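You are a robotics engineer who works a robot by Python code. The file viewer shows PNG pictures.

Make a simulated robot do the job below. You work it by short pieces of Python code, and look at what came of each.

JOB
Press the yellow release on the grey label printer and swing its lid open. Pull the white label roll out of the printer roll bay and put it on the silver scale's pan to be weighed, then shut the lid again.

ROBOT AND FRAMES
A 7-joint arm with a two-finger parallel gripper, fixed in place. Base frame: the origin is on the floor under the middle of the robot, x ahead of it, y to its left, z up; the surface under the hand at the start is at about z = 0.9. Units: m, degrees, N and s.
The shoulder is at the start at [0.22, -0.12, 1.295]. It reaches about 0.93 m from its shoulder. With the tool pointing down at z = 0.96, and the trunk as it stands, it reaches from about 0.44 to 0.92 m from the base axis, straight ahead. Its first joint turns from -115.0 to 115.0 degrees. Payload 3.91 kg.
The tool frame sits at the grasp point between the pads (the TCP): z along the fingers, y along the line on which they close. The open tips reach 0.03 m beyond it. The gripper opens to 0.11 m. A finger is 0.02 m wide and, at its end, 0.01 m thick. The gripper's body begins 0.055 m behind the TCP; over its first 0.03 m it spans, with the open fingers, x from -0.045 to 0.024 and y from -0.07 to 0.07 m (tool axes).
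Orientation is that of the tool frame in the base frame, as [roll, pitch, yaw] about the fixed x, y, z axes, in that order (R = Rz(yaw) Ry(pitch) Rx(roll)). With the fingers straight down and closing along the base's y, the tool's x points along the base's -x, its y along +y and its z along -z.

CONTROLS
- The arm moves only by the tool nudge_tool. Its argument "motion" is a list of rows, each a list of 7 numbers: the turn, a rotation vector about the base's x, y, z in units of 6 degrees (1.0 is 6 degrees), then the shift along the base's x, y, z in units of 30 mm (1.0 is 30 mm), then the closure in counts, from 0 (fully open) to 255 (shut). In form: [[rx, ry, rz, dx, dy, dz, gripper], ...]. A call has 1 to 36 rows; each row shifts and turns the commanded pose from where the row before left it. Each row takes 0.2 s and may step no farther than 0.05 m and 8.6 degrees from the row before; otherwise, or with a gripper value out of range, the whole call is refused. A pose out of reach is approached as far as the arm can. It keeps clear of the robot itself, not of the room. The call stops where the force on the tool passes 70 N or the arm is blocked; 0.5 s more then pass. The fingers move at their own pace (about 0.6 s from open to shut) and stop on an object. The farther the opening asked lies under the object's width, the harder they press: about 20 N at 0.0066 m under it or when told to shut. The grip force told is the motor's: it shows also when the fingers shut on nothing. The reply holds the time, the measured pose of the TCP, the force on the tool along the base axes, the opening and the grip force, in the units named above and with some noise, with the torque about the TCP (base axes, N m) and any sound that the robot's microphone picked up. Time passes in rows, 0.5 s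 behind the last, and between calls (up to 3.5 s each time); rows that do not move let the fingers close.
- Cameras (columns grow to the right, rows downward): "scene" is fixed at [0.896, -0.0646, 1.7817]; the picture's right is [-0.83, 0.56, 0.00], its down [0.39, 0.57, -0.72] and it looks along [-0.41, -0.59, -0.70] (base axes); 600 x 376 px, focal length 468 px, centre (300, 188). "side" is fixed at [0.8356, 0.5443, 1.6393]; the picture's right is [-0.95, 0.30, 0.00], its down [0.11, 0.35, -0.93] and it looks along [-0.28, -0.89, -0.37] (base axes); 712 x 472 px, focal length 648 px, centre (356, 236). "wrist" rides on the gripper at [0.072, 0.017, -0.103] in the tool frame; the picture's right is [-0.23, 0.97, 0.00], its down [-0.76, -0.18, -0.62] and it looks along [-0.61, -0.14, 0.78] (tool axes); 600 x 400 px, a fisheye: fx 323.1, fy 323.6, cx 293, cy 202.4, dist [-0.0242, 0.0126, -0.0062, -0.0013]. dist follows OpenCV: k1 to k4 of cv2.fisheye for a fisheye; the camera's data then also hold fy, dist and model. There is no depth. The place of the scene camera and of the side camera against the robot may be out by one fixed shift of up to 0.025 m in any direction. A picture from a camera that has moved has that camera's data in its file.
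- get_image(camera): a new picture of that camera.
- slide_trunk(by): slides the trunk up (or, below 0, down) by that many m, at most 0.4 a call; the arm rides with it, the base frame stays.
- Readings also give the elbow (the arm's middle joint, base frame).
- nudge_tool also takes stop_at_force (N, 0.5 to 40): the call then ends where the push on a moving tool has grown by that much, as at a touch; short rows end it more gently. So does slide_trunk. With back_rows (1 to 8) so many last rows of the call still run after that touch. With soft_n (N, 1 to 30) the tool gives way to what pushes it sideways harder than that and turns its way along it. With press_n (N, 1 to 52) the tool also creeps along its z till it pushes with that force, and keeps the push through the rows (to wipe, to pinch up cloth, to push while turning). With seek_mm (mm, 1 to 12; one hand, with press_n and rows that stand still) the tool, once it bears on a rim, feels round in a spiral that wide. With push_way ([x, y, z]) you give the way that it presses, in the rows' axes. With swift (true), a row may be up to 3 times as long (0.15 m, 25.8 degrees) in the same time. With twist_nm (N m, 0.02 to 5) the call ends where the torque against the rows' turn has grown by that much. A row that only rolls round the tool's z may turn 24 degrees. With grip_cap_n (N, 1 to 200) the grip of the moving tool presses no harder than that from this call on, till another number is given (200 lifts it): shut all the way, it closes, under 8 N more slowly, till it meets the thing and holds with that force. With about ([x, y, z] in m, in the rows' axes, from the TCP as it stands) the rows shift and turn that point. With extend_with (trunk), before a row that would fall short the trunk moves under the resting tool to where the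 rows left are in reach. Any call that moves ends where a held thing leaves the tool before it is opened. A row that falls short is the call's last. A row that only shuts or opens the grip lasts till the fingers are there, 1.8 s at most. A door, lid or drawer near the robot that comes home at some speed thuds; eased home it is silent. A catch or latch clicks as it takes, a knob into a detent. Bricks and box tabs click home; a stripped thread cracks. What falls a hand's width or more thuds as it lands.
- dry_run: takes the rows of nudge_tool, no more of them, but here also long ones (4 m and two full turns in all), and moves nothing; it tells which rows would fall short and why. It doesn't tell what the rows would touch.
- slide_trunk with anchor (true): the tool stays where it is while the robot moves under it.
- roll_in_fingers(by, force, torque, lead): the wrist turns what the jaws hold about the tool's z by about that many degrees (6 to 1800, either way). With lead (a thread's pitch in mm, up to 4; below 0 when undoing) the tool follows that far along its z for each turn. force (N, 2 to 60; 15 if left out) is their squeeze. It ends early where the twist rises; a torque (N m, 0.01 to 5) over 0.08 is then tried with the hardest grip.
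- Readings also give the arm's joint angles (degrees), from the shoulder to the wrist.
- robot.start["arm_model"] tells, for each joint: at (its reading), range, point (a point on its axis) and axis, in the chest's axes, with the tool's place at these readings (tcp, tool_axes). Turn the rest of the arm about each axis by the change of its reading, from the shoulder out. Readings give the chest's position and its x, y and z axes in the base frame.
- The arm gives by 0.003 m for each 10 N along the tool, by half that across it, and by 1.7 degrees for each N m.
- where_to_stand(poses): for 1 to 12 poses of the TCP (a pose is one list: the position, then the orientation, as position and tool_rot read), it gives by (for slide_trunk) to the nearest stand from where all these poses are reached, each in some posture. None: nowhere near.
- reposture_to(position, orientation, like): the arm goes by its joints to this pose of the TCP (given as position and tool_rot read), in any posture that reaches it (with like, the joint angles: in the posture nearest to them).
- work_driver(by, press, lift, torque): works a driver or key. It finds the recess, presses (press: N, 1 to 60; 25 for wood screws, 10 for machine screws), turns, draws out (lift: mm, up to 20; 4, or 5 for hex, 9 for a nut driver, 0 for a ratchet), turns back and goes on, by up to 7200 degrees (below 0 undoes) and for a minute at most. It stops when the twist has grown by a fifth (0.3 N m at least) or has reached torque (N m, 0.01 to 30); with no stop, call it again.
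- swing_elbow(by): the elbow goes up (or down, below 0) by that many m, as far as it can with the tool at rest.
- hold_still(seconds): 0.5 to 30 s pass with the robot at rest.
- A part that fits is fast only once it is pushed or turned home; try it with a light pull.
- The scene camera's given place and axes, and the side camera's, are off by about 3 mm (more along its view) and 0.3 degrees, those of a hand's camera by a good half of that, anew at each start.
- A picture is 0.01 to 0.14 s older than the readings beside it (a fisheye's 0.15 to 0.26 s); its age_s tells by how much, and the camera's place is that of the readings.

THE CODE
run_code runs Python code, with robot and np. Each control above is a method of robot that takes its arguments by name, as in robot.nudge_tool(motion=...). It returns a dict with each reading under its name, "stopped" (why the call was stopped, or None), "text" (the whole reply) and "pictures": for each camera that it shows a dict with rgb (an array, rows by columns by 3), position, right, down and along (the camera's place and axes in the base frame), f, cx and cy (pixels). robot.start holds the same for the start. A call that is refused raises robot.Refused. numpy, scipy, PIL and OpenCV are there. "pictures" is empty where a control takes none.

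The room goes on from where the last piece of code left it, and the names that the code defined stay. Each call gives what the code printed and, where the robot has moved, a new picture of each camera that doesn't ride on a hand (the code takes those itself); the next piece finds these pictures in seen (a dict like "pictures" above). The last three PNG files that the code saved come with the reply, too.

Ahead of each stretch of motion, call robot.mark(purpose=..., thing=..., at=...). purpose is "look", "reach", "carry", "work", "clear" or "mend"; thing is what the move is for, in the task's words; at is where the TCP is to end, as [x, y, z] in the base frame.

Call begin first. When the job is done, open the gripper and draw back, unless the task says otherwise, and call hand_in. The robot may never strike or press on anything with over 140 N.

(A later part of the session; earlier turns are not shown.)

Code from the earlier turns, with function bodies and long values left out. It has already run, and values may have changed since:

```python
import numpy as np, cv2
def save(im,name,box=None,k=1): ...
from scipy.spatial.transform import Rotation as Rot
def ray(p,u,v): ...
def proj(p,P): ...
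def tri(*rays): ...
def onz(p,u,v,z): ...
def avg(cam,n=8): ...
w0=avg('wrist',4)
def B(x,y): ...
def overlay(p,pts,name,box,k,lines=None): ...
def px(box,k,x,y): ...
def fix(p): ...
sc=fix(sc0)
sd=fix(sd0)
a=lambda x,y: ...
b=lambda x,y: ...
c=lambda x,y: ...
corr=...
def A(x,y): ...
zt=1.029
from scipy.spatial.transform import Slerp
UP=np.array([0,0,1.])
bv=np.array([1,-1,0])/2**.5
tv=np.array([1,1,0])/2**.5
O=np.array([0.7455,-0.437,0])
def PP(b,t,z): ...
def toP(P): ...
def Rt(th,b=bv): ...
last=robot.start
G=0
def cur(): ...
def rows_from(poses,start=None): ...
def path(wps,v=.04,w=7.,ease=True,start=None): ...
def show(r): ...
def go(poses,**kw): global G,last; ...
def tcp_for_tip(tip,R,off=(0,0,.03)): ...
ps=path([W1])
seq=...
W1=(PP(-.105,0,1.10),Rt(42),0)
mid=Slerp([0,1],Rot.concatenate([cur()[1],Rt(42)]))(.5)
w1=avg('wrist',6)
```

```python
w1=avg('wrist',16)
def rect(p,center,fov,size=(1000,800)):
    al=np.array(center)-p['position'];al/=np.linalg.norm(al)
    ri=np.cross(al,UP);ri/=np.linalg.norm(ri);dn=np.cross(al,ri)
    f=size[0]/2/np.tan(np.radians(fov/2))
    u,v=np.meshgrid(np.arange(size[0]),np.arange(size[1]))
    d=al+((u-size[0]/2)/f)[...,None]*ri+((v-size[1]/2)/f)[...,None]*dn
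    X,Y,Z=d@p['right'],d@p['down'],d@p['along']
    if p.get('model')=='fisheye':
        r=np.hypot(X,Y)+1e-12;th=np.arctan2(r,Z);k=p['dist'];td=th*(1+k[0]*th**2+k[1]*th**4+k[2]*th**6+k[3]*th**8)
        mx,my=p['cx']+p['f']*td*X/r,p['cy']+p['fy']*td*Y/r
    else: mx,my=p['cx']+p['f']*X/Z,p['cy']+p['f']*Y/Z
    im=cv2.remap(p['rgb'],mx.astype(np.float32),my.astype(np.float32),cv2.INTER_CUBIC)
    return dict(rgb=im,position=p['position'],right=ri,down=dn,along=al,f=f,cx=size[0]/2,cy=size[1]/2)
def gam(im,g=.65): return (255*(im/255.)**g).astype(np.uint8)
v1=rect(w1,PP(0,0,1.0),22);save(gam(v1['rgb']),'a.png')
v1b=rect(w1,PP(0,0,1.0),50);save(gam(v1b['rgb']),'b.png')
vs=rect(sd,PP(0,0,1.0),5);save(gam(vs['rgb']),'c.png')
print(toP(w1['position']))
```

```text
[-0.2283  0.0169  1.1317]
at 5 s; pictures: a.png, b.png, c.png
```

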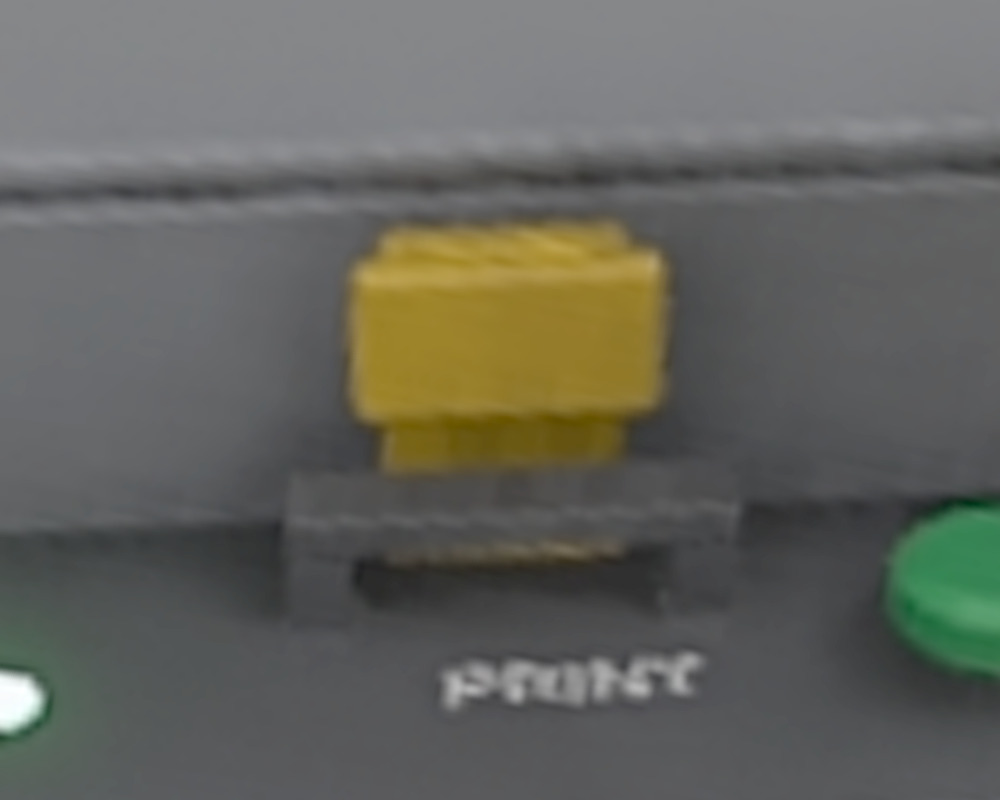

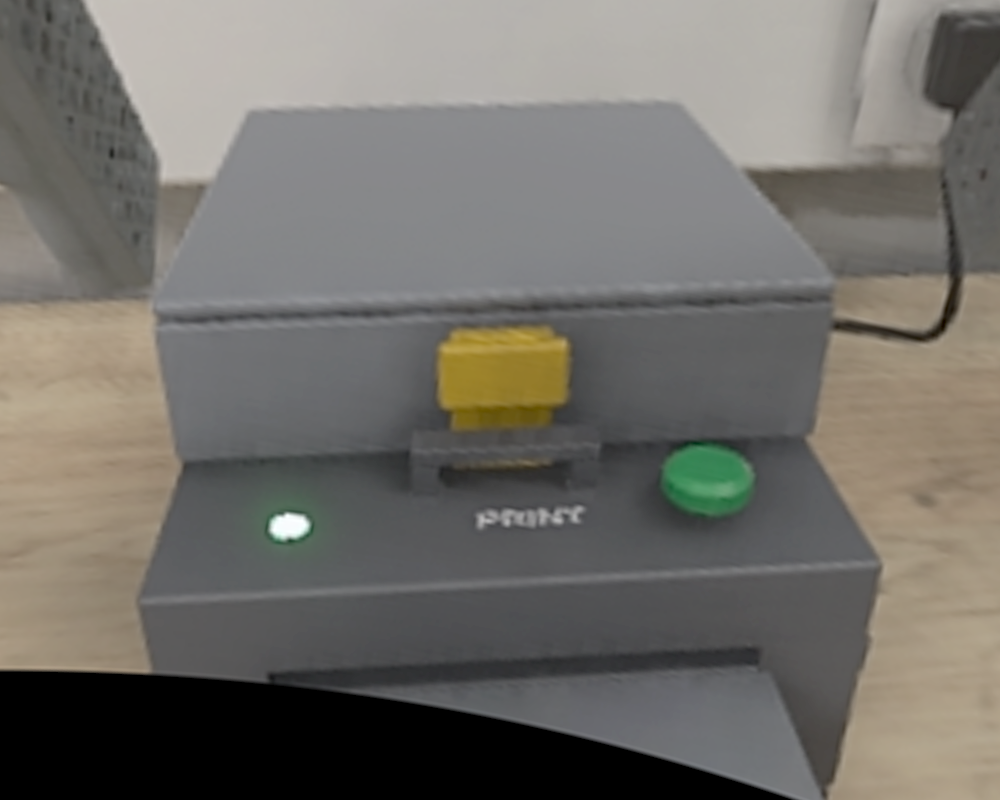

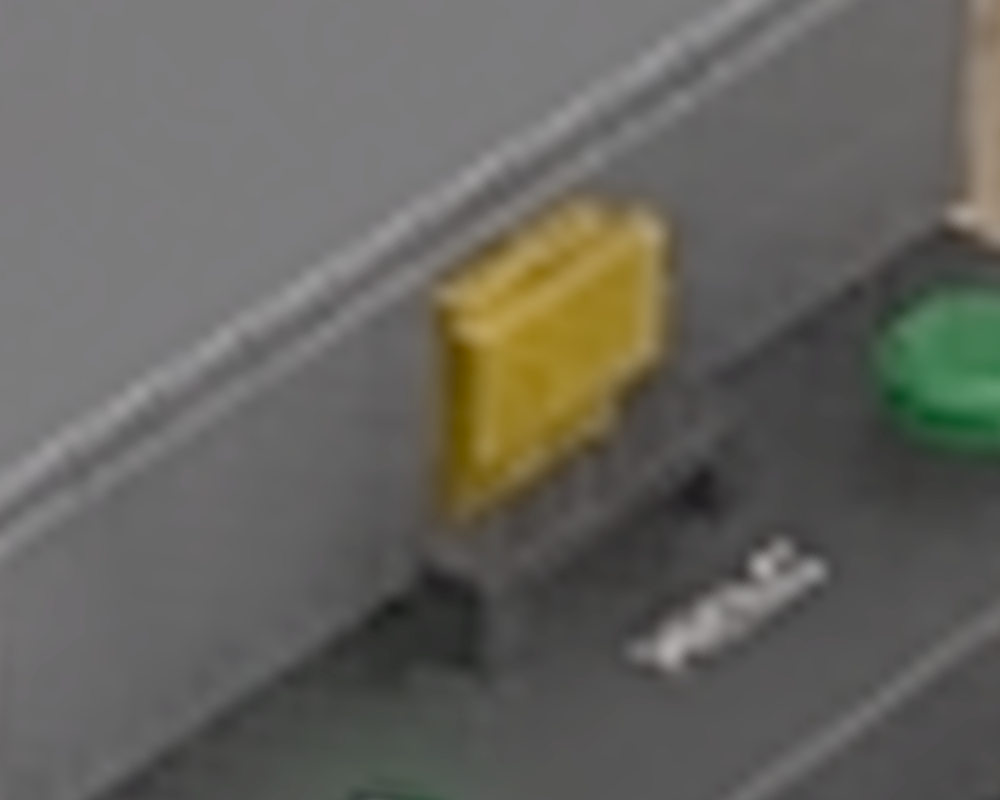

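```python
Bq=lambda x,y:ray(sc,*px((130,270),5,x,y));Aq=lambda x,y:ray(sd,*px((120,300),5,x,y))
def t3(n,*r):
    P,e=tri(*r);print(n,toP(P),e);return P
t3('pad TR',ray(v1,662,268),ray(vs,660,222),ray(sc,*px((235,310),10,328,302)))
t3('pad TL',ray(v1,355,280),ray(vs,475,335),ray(sc,*px((235,310),10,283,460)))
t3('pad BR',ray(v1,662,408),ray(vs,662,350))
t3('pad BL',ray(v1,357,420),ray(vs,480,470))
t3('bar TL',ray(v1,288,520),ray(vs,490,582))
t3('bar TR',ray(v1,740,505),ray(vs,745,405))
t3('bar foot L',ray(v1,290,628),ray(vs,490,675))
t3('lid BF',ray(v1b,680,100),Aq(378,92),Bq(272,103))
t3('lid BN',ray(v1b,250,110),Aq(80,288),Bq(100,505))
t3('lid FF',ray(v1b,832,280),Aq(733,193),Bq(700,175))
t3('lid FN',ray(v1b,155,303),Aq(455,418))
t3('lid FN bot',ray(v1b,180,461),Aq(467,523))
t3('lid FF bot',ray(v1b,813,435),Aq(745,297))
t3('body FF',ray(v1b,878,565),Aq(853,335),Bq(833,262))
t3('body FN',ray(v1b,140,602),Aq(587,574))
t3('green',ray(v1b,708,470),Aq(750,335),Bq(762,317))
t3('led',ray(v1b,290,525),Aq(588,503))
# finger geometry from the wrist camera
p,R=cur()
pts=[p+R.apply([dx,sy*dy,dz]) for dx in(-.01,.01) for sy in(-1,1) for dy in (.055,.065) for dz in (.03,0)]
overlay(w1,pts,'a.png',(60,80,560,320),3)
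```

```text
pad TR [-0.011  -0.014   1.0196] [0.0009, 0.0013, 0.0009]
pad TL [-0.0103  0.0152  1.0196] [0.0006, 0.0009, 0.0008]
pad BR [-0.0088 -0.0153  1.0027] [0.0007, 0.0007]
pad BL [-0.0094  0.0149  1.0034] [0.0003, 0.0003]
bar TL [-0.0165  0.022   0.9965] [0.0003, 0.0003]
bar TR [-0.0138 -0.0228  0.9942] [0.0006, 0.0006]
bar foot L [-0.0168  0.0221  0.9847] [0.0003, 0.0003]
lid BF [ 0.1643 -0.0779  1.0293] [0.0013, 0.0015, 0.0006]
lid BN [0.1639 0.0787 1.029 ] [0.0009, 0.0005, 0.0004]
lid FF [-0.0007 -0.0777  1.0292] [0.0011, 0.0013, 0.0007]
lid FN [0.0006 0.0794 1.028 ] [0.0006, 0.0006]
lid FN bot [-0.0004  0.0794  0.9865] [0.0003, 0.0003]
lid FF bot [ 0.0004 -0.0807  0.9843] [0.0015, 0.0015]
body FF [-0.0499 -0.0781  0.9833] [0.0011, 0.0012, 0.0007]
body FN [-0.0488  0.0794  0.983 ] [0.0005, 0.0005]
green [-0.0299 -0.0439  0.9968] [0.0011, 0.0016, 0.0011]
led [-0.027   0.0501  0.9847] [0.0001, 0.0001]
at 5 s; pictures: a.png
```

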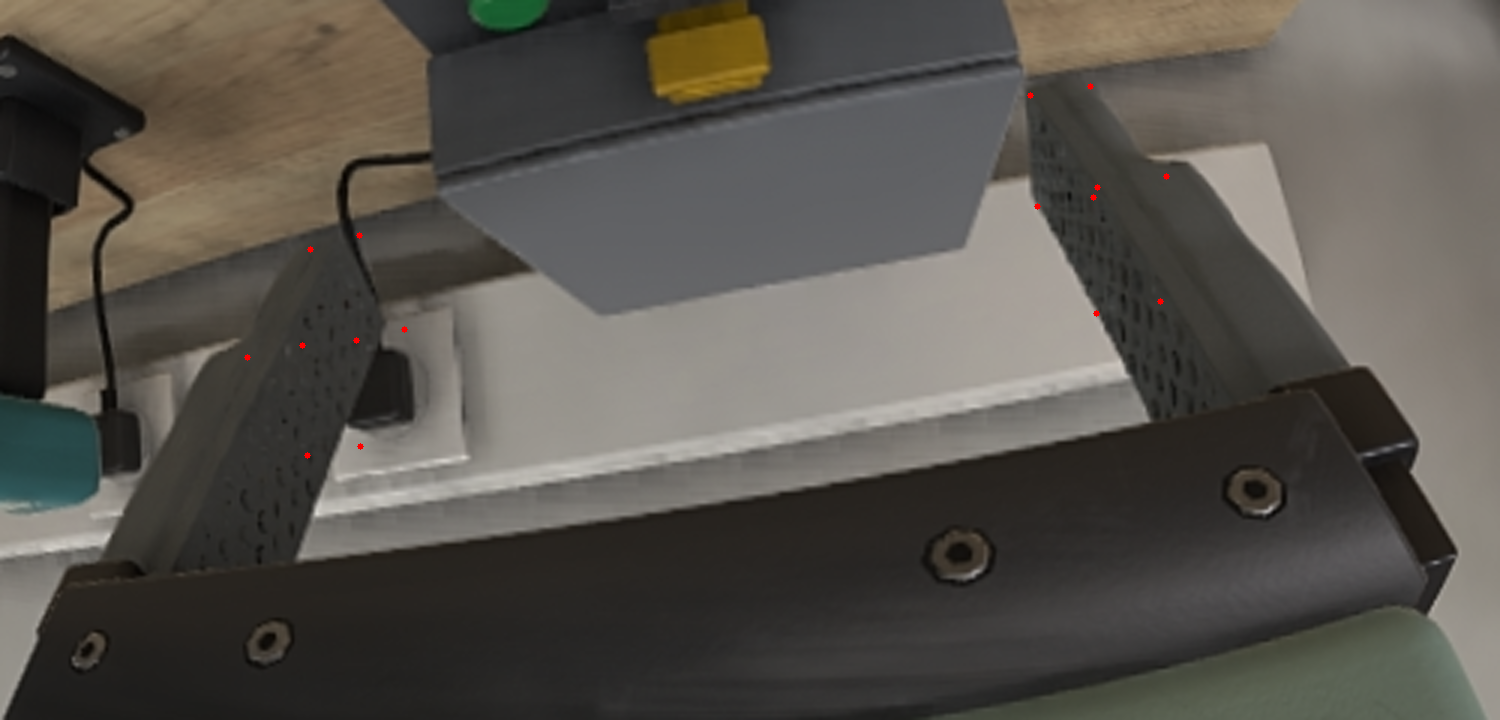

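```python
EDGE=(-.01,0,.03)
R42=Rt(42)
W2=(tcp_for_tip(PP(-.022,0,1.012),R42,EDGE),R42,255)
robot.mark(purpose='reach',thing='yellow release on the label printer',at=[float(x) for x in W2[0]])
r=go(path([(tcp_for_tip(PP(-.055,0,1.052),R42,EDGE),R42,255),W2],v=.016))
def edge(): p,R=cur(); return toP(p+R.apply(EDGE))
print('edge',edge())
w2=avg('wrist',6);v2=rect(w2,PP(0,0,1.0),40);save(gam(v2['rgb']),'a.png')
sdn=fix(avg('side',6));vs2=rect(sdn,PP(0,0,1.0),8);save(gam(vs2['rgb']),'b.png')
```

```text
time_s: 6.9
position: [0.7102, -0.4008, 1.0263]
tool_rot: [-180.0, 41.8, 134.9]
ft_force: [0.3, 0.1, 0.0]
moment: [-0.01, -0.01, 0.01]
width: 0.0
finger_force: 15.8
joint angles: [43.6, 54.6, 22.6, 115.9, 38.5, -39.6, -33.1]
elbow: [0.4694, -0.3371, 1.4861]
joints allow a turn about the tool's z of: [260.0, -300.0]
trunk travel left (down, up): [-0.87, 0.12]
chest position: [0.2212, 0.0003, 1.2942]
chest axes: [[1.0, 0.0, -0.001], [0.0, 1.0, 0.001], [0.001, -0.001, 1.0]]
P-frame tcp [-0.0506  0.0006  1.0263] tip [-0.0306  0.0006  1.0039] F(b,t,z) [0.1414 0.2828 0.    ]
edge [-0.0231  0.0006  1.0106]
at 7 s; pictures: scene, side, a.png, b.png
```

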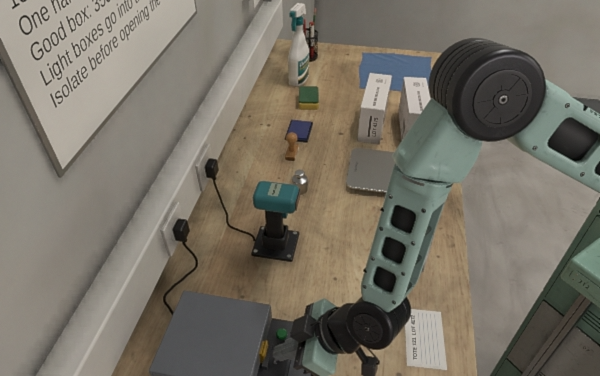

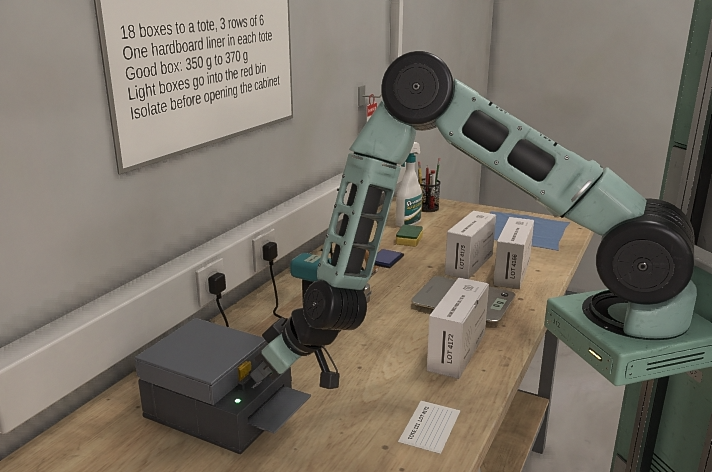

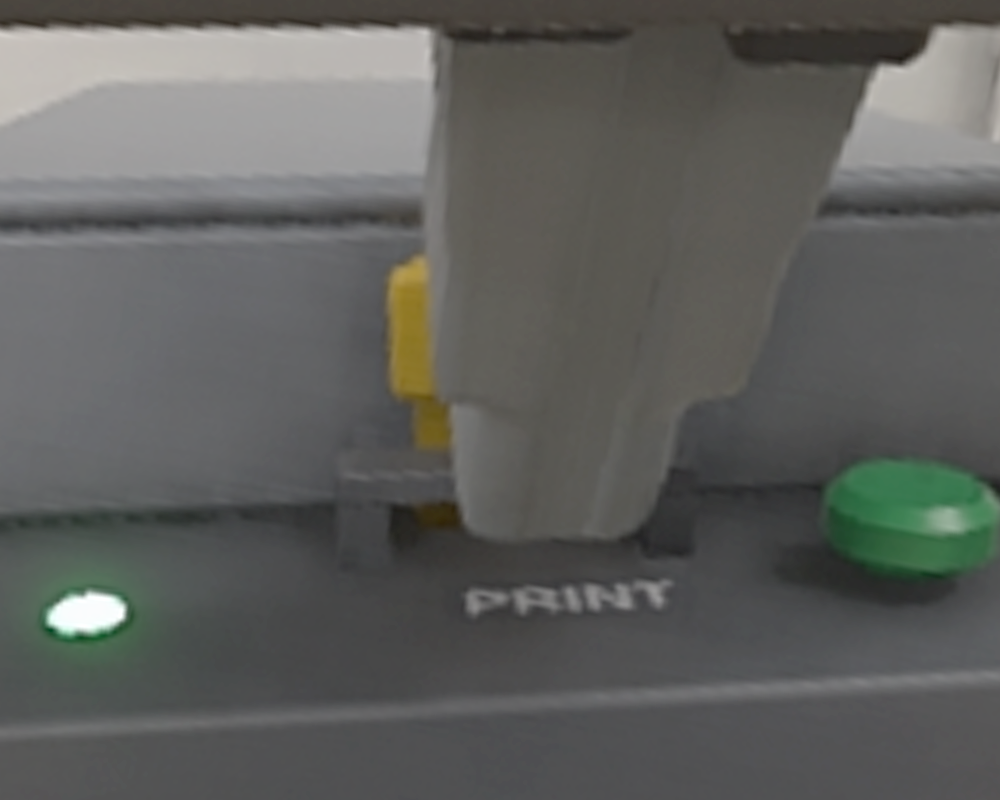

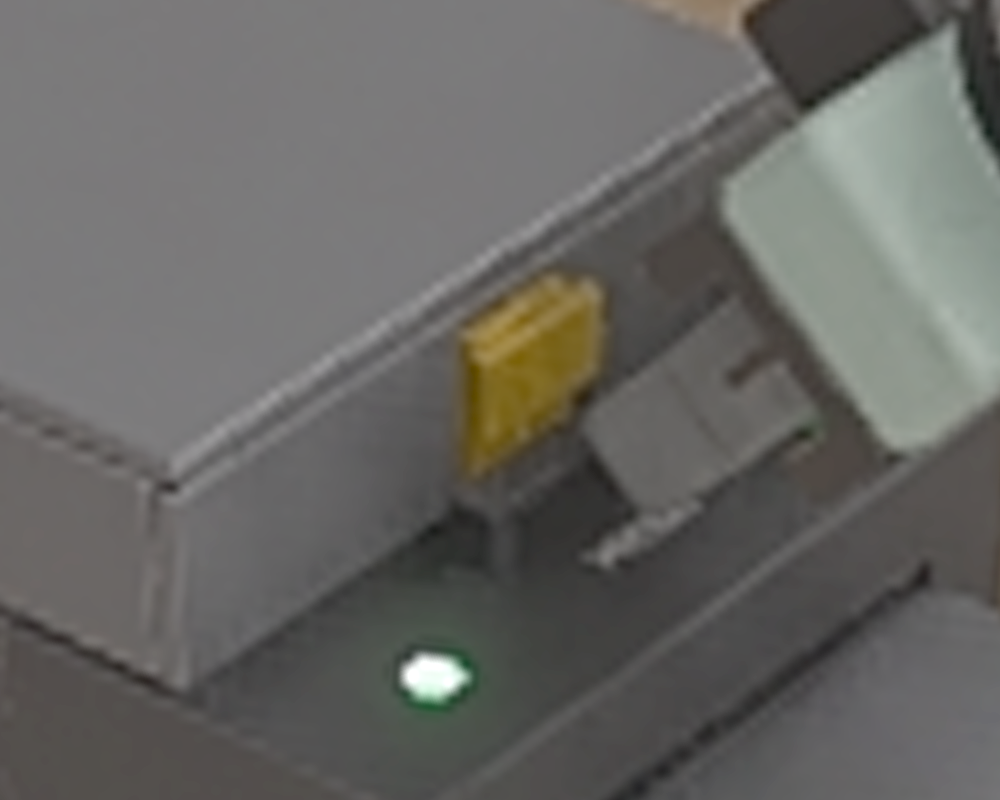

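```python
def rel(steps,g=None,**kw):
    global last,G
    g=G if g is None else g
    rows=[[0,0,0,*[float(x) for x in (b*bv+t*tv+z*UP)/.03],g] for b,t,z in steps]
    r=robot.nudge_tool(motion=rows,**kw);last=r;G=g;show(r);return r
robot.mark(purpose='work',thing='press the yellow release',at=[float(x) for x in tcp_for_tip(PP(-.004,0,1.012),R42,EDGE)])
r=rel([(.003,0,.0005)]*4+[(.0008,0,0)]*10,stop_at_force=6)
print('edge',edge())
def look(c=PP(0,0,1.0),fw=45,fs=12):
    global wn,sdn,scn,vw,vsn
    wn=avg('wrist',6);vw=rect(wn,c,fw);save(gam(vw['rgb']),'a.png')
    sdn=fix(avg('side',6));vsn=rect(sdn,c,fs);save(gam(vsn['rgb']),'b.png')
    scn=fix(avg('scene',6))
look()
```

```text
time_s: 10.0
position: [0.7223, -0.414, 1.0271]
tool_rot: [179.9, 41.7, 134.9]
ft_force: [-1.4, 2.0, 0.3]
moment: [0.02, 0.05, -0.01]
width: 0.0
finger_force: 15.6
joint angles: [43.1, 55.0, 21.4, 112.4, 39.9, -36.7, -35.0]
elbow: [0.4744, -0.3361, 1.4817]
joints allow a turn about the tool's z of: [260.0, -310.0]
trunk travel left (down, up): [-0.87, 0.12]
chest position: [0.2211, 0.0004, 1.2942]
chest axes: [[1.0, 0.0, -0.0009], [0.0, 1.0, 0.0009], [0.0009, -0.0009, 1.0]]
P-frame tcp [-0.0327 -0.0001  1.0271] tip [-0.0127 -0.0001  1.0047] F(b,t,z) [-2.4042  0.4243  0.3   ]
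edge [-0.0052 -0.0001  1.0114]
at 10 s; pictures: scene, side, a.png, b.png
```

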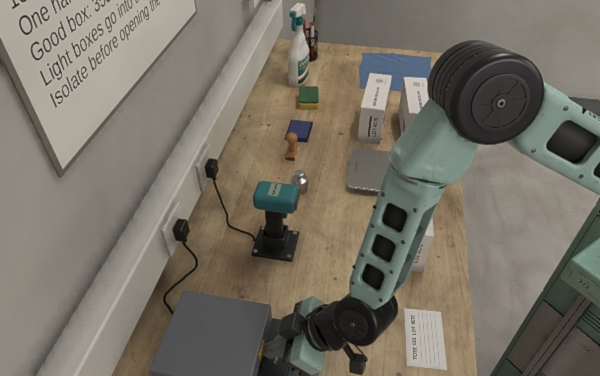

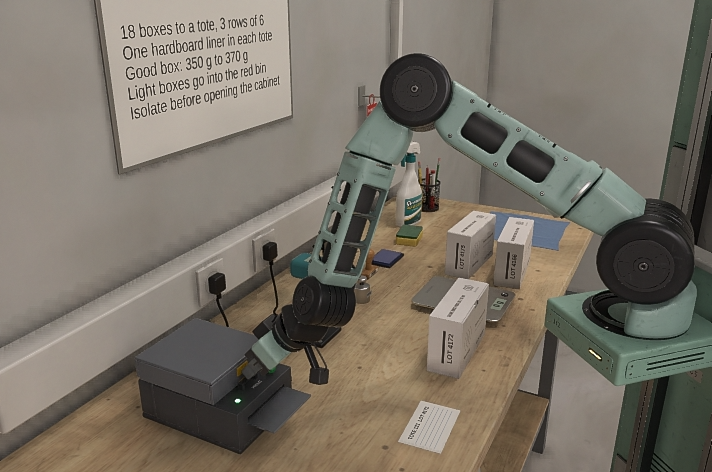

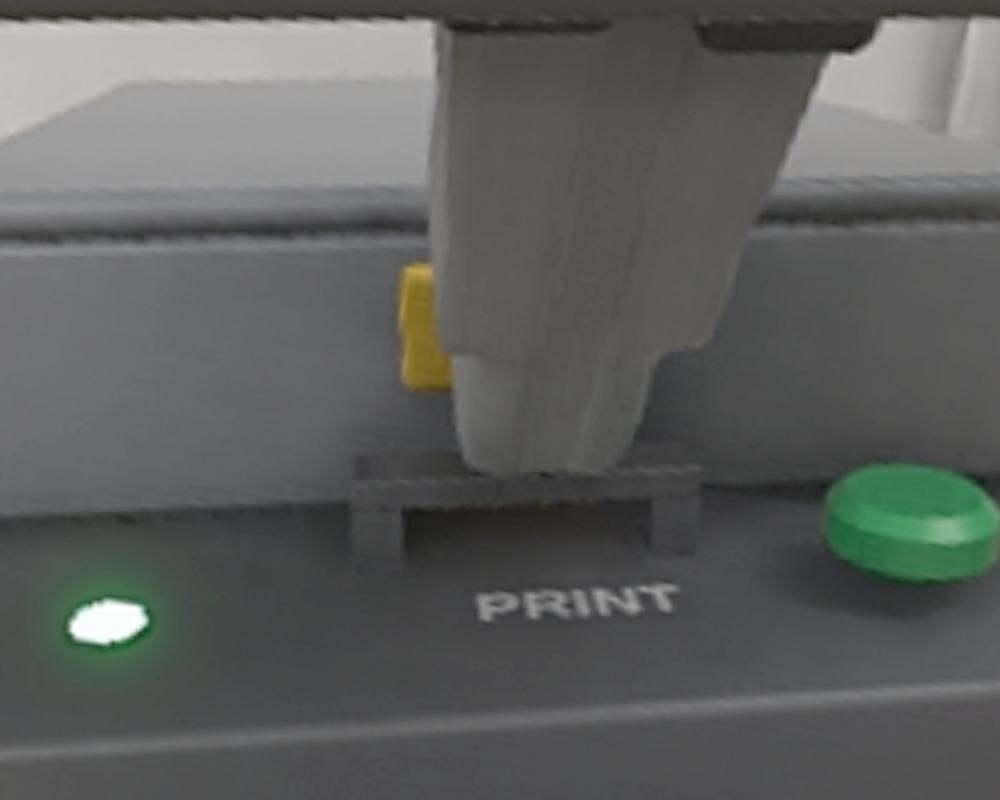

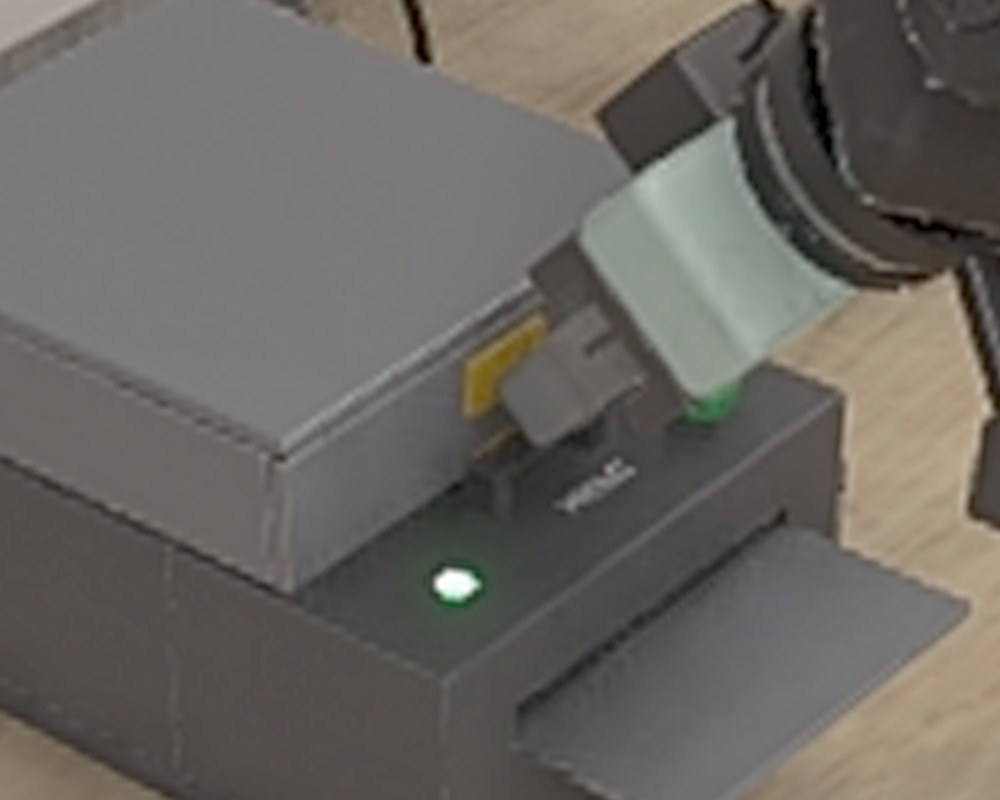

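```python
robot.mark(purpose='work',thing='hold the yellow release in and start the lid up',at=[float(x) for x in cur()[0]+.004*bv+.015*UP])
r=rel([(.0006,0,0)]*2+[(.00045,0,.0025)]*6,stop_at_force=7)
print('edge',edge())
look()
```

```text
time_s: 11.9
position: [0.7248, -0.4156, 1.0438]
tool_rot: [179.9, 41.6, 134.9]
ft_force: [-4.9, 4.4, -0.1]
moment: [0.08, 0.08, -0.01]
width: 0.0
finger_force: 15.6
joint angles: [42.6, 52.7, 20.7, 112.5, 41.9, -34.5, -36.2]
elbow: [0.4679, -0.3297, 1.4991]
joints allow a turn about the tool's z of: [280.0, -310.0]
trunk travel left (down, up): [-0.87, 0.12]
chest position: [0.2209, 0.0006, 1.2942]
chest axes: [[1.0, 0.0, -0.0008], [0.0, 1.0, 0.0007], [0.0008, -0.0007, 1.0]]
P-frame tcp [-0.0298  0.0005  1.0438] tip [-0.0099  0.0005  1.0214] F(b,t,z) [-6.5761 -0.3536 -0.1   ]
edge [-0.0024  0.0005  1.028 ]
at 12 s; pictures: scene, side, a.png, b.png
```

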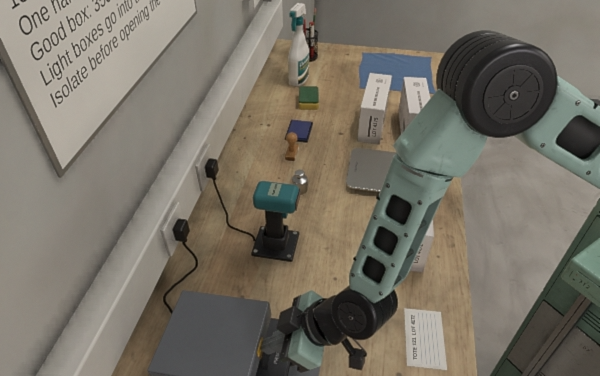

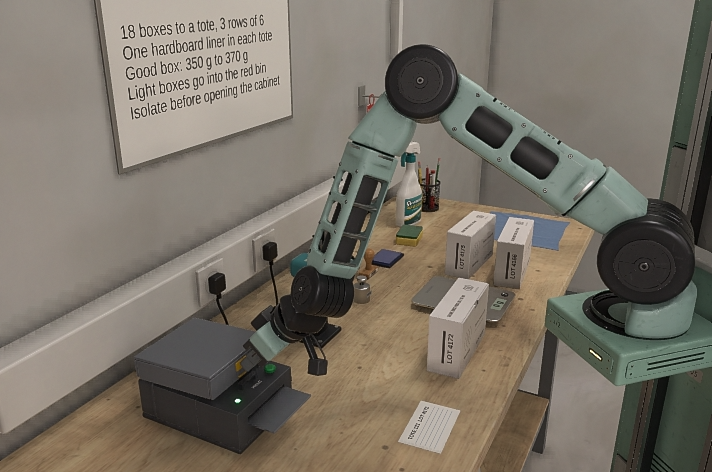

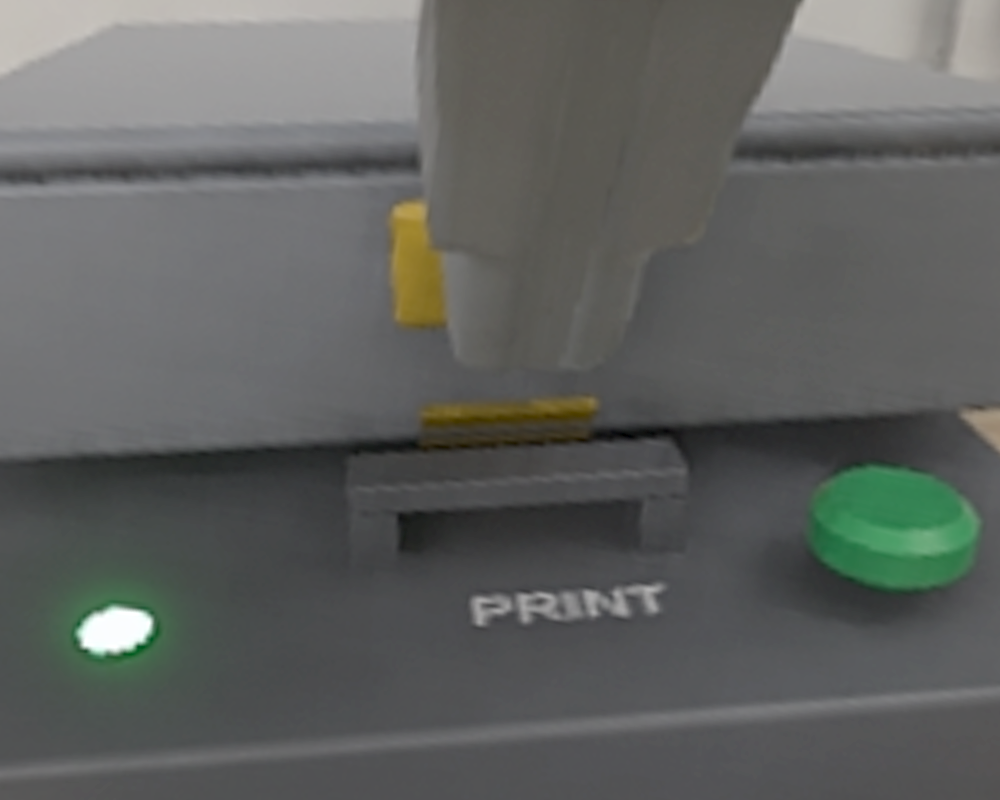

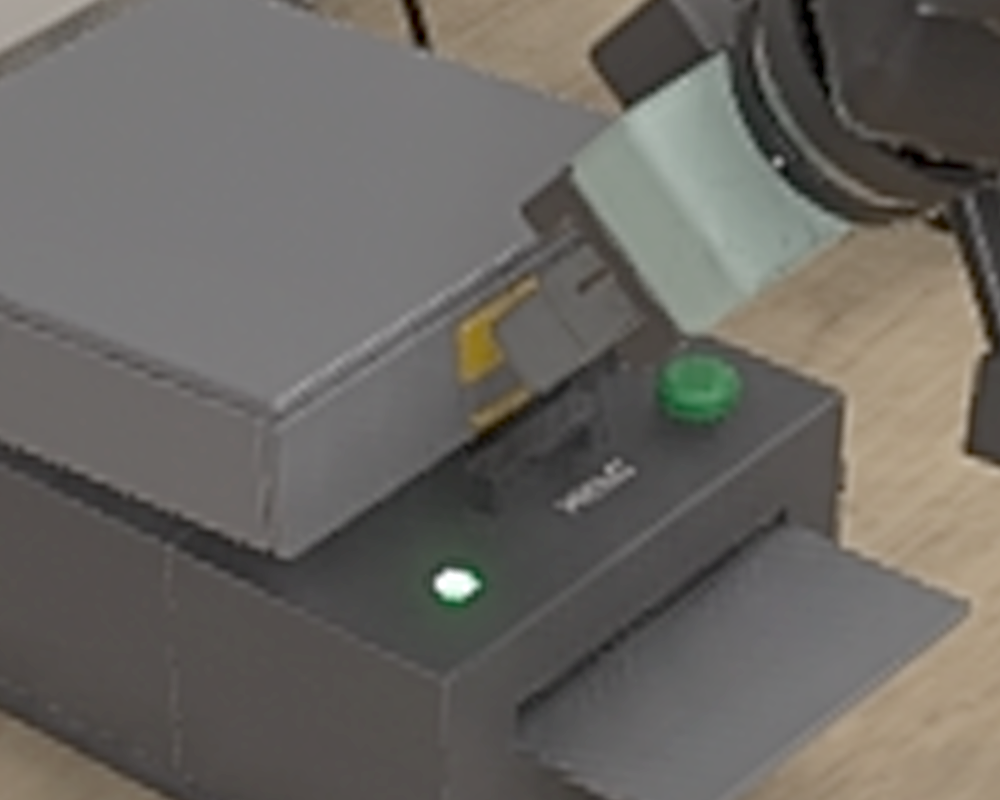

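```python
r=robot.hold_still(seconds=.6);last=r;show(r);print('edge',edge())
H=np.array([.165,.985])
def lidpt(b,t,z,al):
    a=np.radians(al);db,dz=b-H[0],z-H[1]
    return PP(H[0]+db*np.cos(a)+dz*np.sin(a),t,H[1]-db*np.sin(a)+dz*np.cos(a))
def lidlines(al):
    C={(i,j,k):lidpt((0,.164)[i],(-.0785,.0795)[j],(.9855,1.029)[k],al) for i in(0,1) for j in(0,1) for k in(0,1)}
    return [(C[a],C[b]) for a in C for b in C if a<b and sum(x!=y for x,y in zip(a,b))==1]
look()
v=rect(sdn,PP(.07,0.03,1.0),15);v['rgb']=gam(v['rgb']);overlay(v,[],'b.png',(0,0,1000,800),1,lidlines(3.5))
v=rect(sd,PP(.07,0.03,1.0),15);v['rgb']=gam(v['rgb']);overlay(v,[],'c.png',(0,0,1000,800),1,lidlines(0))
```

```text
time_s: 12.5
position: [0.7249, -0.4156, 1.0438]
tool_rot: [179.9, 41.6, 134.9]
ft_force: [-3.9, 3.5, 0.3]
mean force: [-4.74, 4.71, 0.14]
moment: [0.07, 0.09, 0.02]
width: 0.0
finger_force: 15.8
joint angles: [42.6, 52.7, 20.7, 112.6, 41.9, -34.5, -36.2]
elbow: [0.4679, -0.3297, 1.4991]
trunk travel left (down, up): [-0.87, 0.12]
chest position: [0.2209, 0.0006, 1.2942]
chest axes: [[1.0, 0.0, -0.0008], [0.0, 1.0, 0.0007], [0.0008, -0.0007, 1.0]]
P-frame tcp [-0.0297  0.0006  1.0438] tip [-0.0098  0.0006  1.0214] F(b,t,z) [-5.2326 -0.2828  0.3   ]
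edge [-0.0023  0.0006  1.028 ]
at 13 s; pictures: scene, side, a.png, b.png, c.png
```

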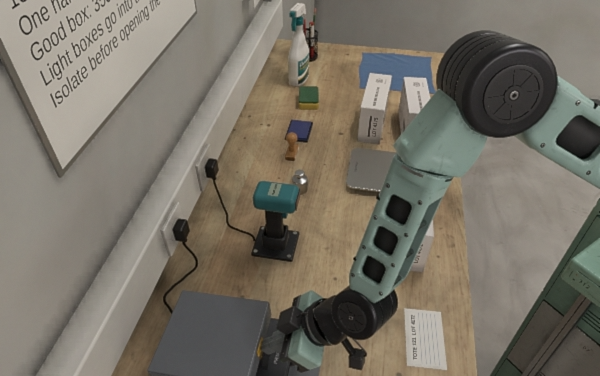

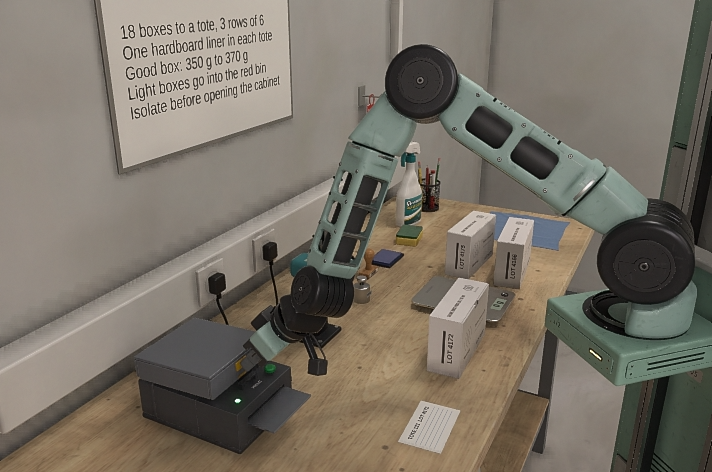

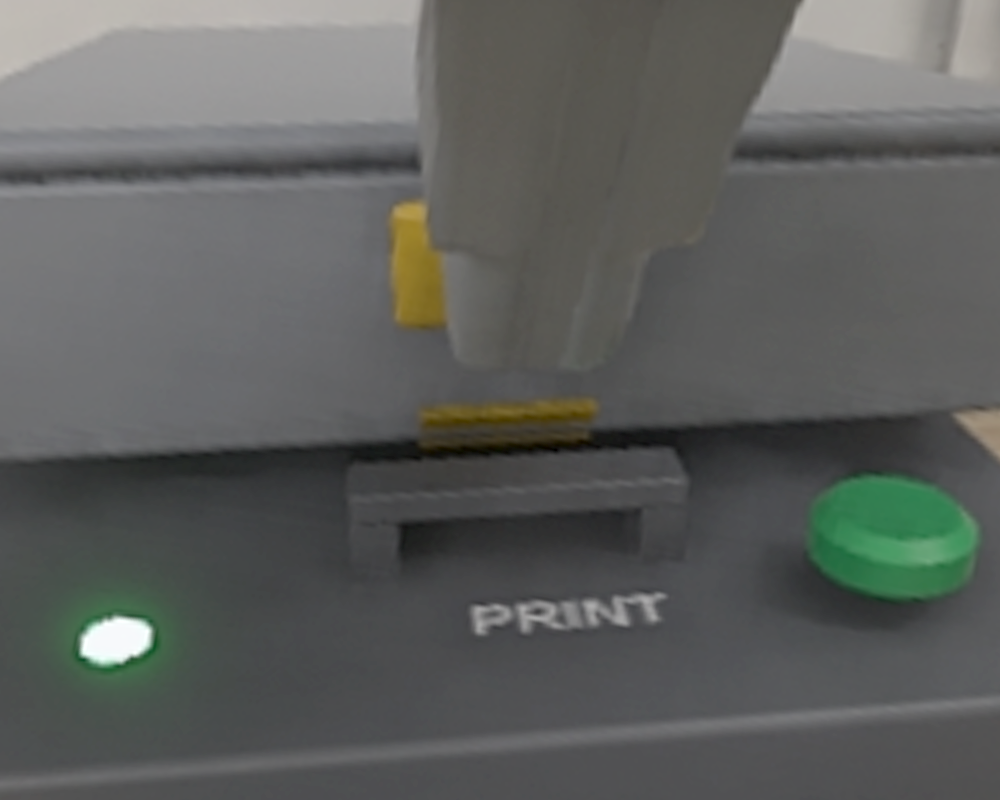

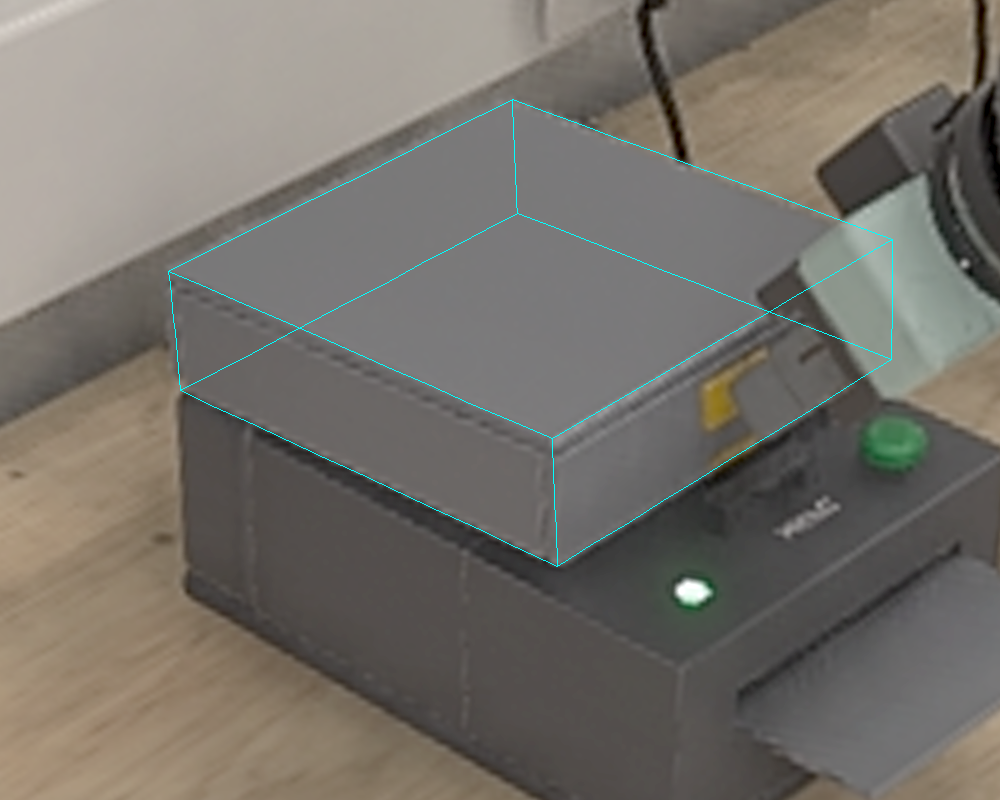

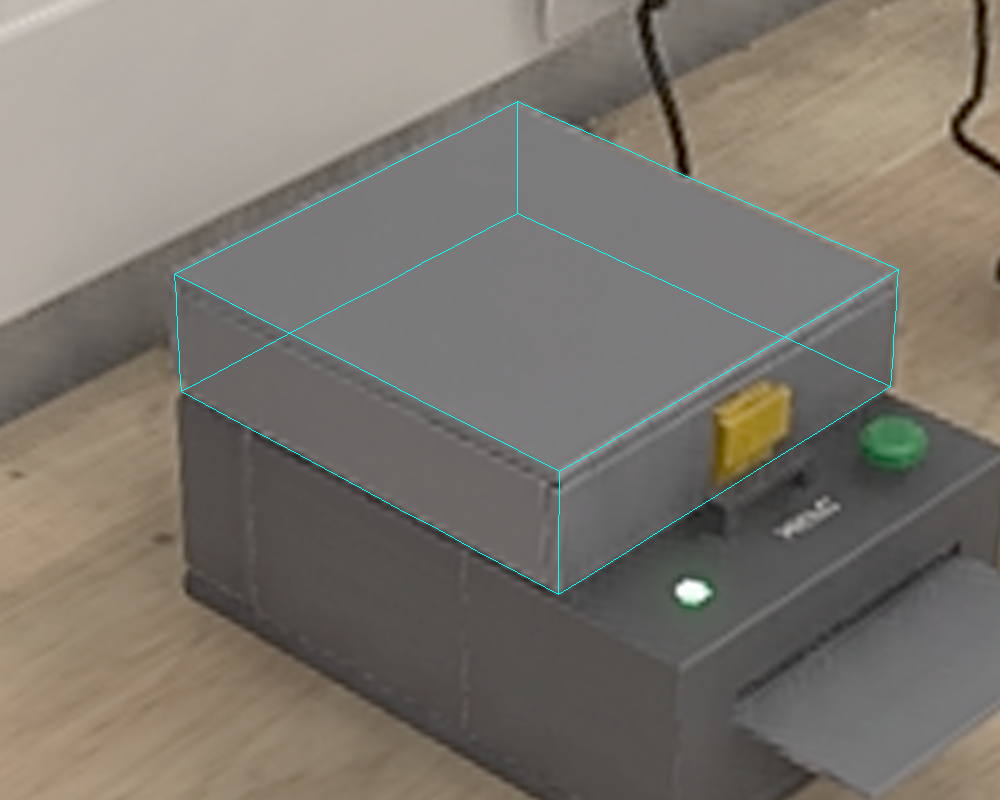

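```python
e=edge();R0=cur()[1]
ps=[(tcp_for_tip(lidpt(e[0],e[1],e[2],a),R0,EDGE),R0,255) for a in np.linspace(0,19,13)[1:]]
robot.mark(purpose='work',thing='swing the printer lid open',at=[float(x) for x in ps[-1][0]])
r=go(ps+[ps[-1]]*2,stop_at_force=8);print('edge',edge())
look(PP(0.02,0,1.03),70)
v=rect(sdn,PP(.07,0.03,1.02),16);v['rgb']=gam(v['rgb']);overlay(v,[],'b.png',(0,0,1000,800),1,lidlines(22.5))
```

```text
time_s: 15.6
position: [0.7416, -0.432, 1.0971]
tool_rot: [179.9, 41.8, 134.9]
ft_force: [-7.7, 6.6, 4.9]
mean force: [-6.67, 5.89, 4.28]
moment: [0.02, 0.0, -0.04]
width: 0.0
finger_force: 14.9
joint angles: [40.7, 46.2, 17.8, 109.9, 51.2, -27.0, -44.0]
elbow: [0.4558, -0.3098, 1.5334]
joints allow a turn about the tool's z of: [280.0, -310.0]
trunk travel left (down, up): [-0.87, 0.12]
chest position: [0.2206, 0.0008, 1.2946]
chest axes: [[1.0, 0.0, -0.0005], [0.0, 1.0, 0.0005], [0.0005, -0.0005, 1.0]]
P-frame tcp [-0.0063  0.0008  1.0971] tip [0.0137 0.0008 1.0747] F(b,t,z) [-10.1116  -0.7778   4.9   ]
edge [0.0212 0.0008 1.0814]
at 16 s; pictures: scene, side, a.png, b.png
```

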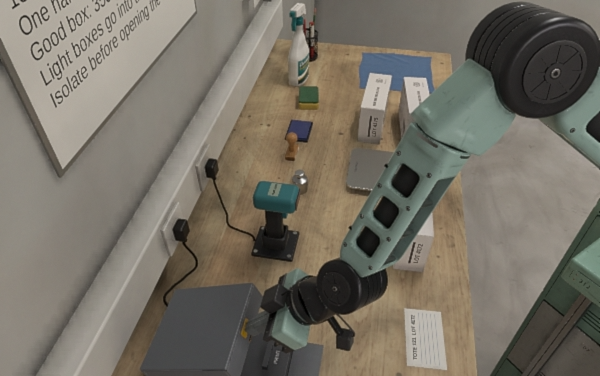

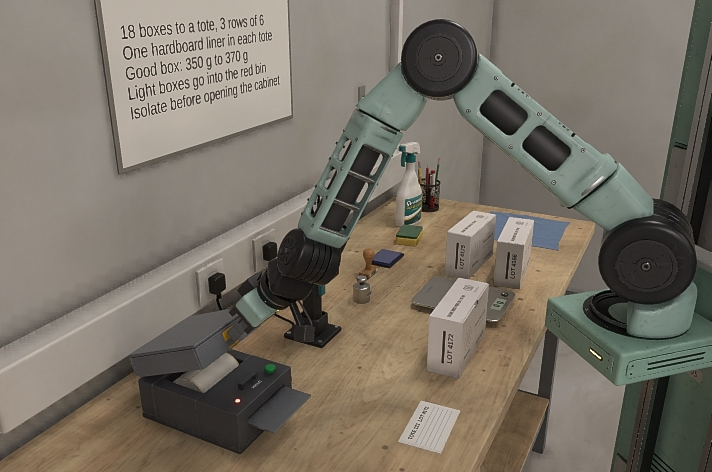

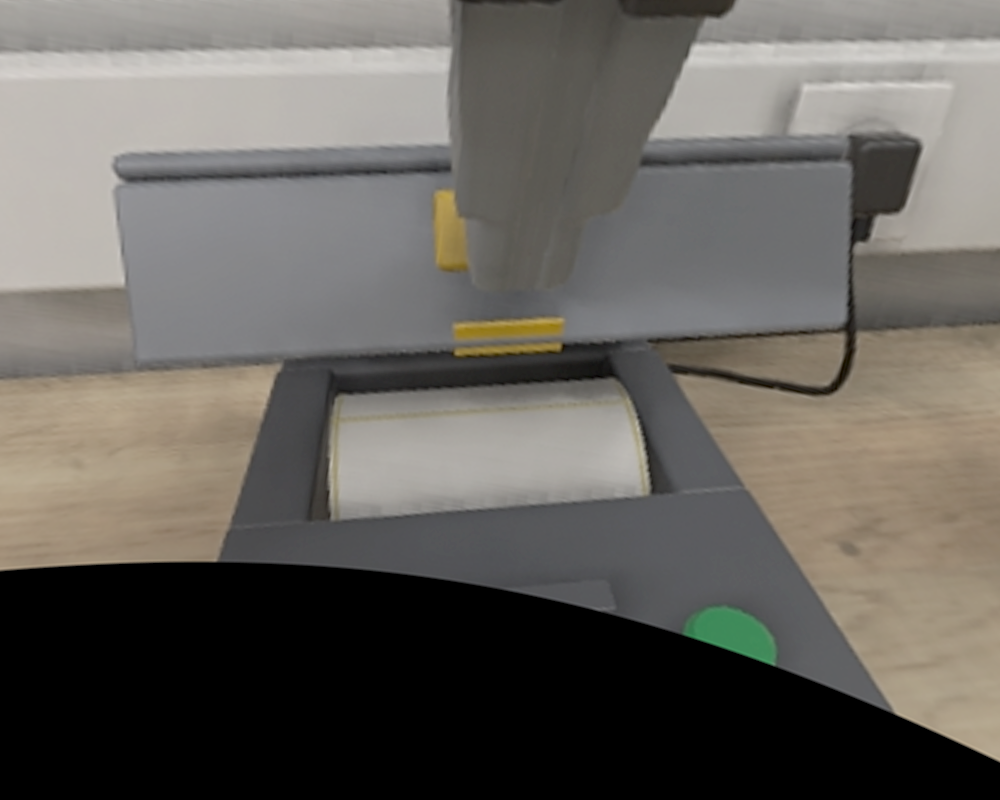

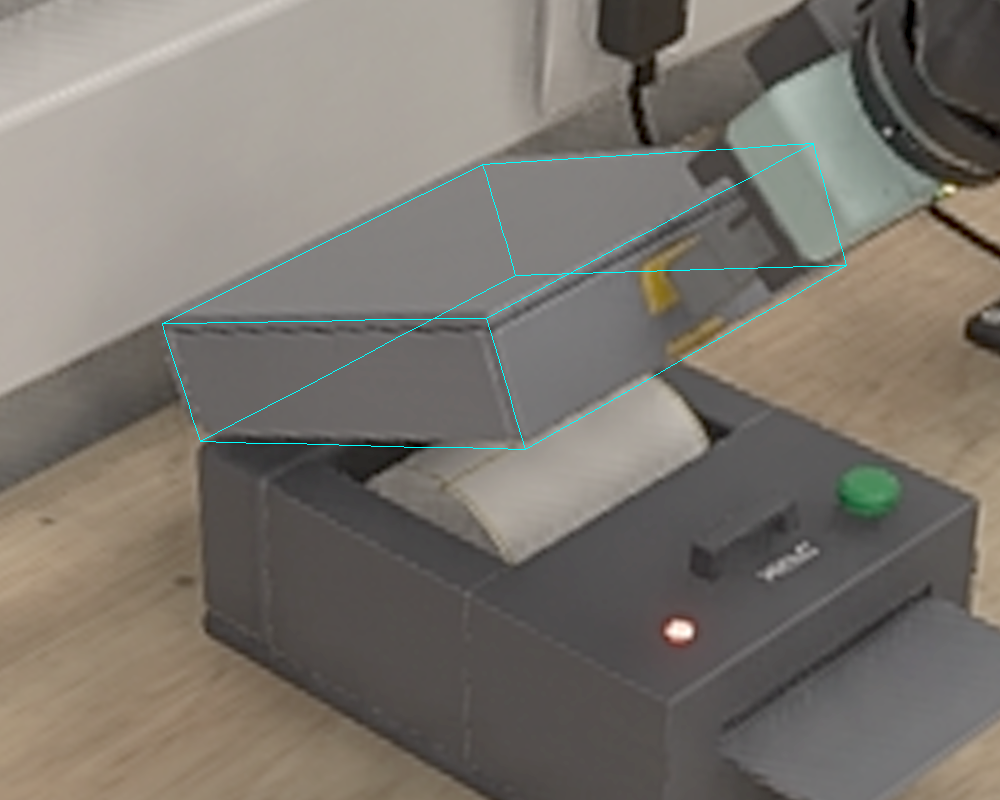

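```python
def tq(r):
    f=-np.array(r.get('mean force',r['ft_force']));e=edge();db,dz=e[0]-H[0],e[2]-H[1];L=np.hypot(db,dz)
    print('open torque',round((f@bv)*dz-f[2]*db,3),'radial push',round(-((f@bv)*db+f[2]*dz)/L,2),'radius',round(L,4),'angle',round(np.degrees(np.arctan2(dz,-db)),1))
tq(r)
ph=np.radians(33.8);rad=np.array([-np.cos(ph),0,np.sin(ph)]);tan=np.array([np.sin(ph),0,np.cos(ph)])
d=.0012*rad-.0022*tan
r=rel([tuple(d/2)]*2+[(0,0,0)]*5);tq(r)
```

```text
open torque 0.241 radial push 9.76 radius 0.1732 angle 33.8
time_s: 17.1
position: [0.74, -0.432, 1.0962]
tool_rot: [180.0, 41.8, 134.9]
ft_force: [-5.3, 4.2, 3.1]
mean force: [-5.88, 4.69, 3.61]
moment: [0.02, 0.0, -0.08]
width: 0.0
finger_force: 15.5
joint angles: [40.7, 46.4, 18.0, 110.1, 50.8, -27.4, -43.6]
elbow: [0.4563, -0.307, 1.5304]
joints allow a turn about the tool's z of: [280.0, -310.0]
trunk travel left (down, up): [-0.87, 0.12]
chest position: [0.2207, 0.0007, 1.2945]
chest axes: [[1.0, 0.0, -0.0006], [0.0, 1.0, 0.0006], [0.0006, -0.0006, 1.0]]
P-frame tcp [-0.0074 -0.0004  1.0962] tip [ 0.0126 -0.0004  1.0738] F(b,t,z) [-6.7175 -0.7778  3.1   ]
open torque 0.19 radial push 8.23 radius 0.1736 angle 33.4
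at 17 s; pictures: scene, side
```

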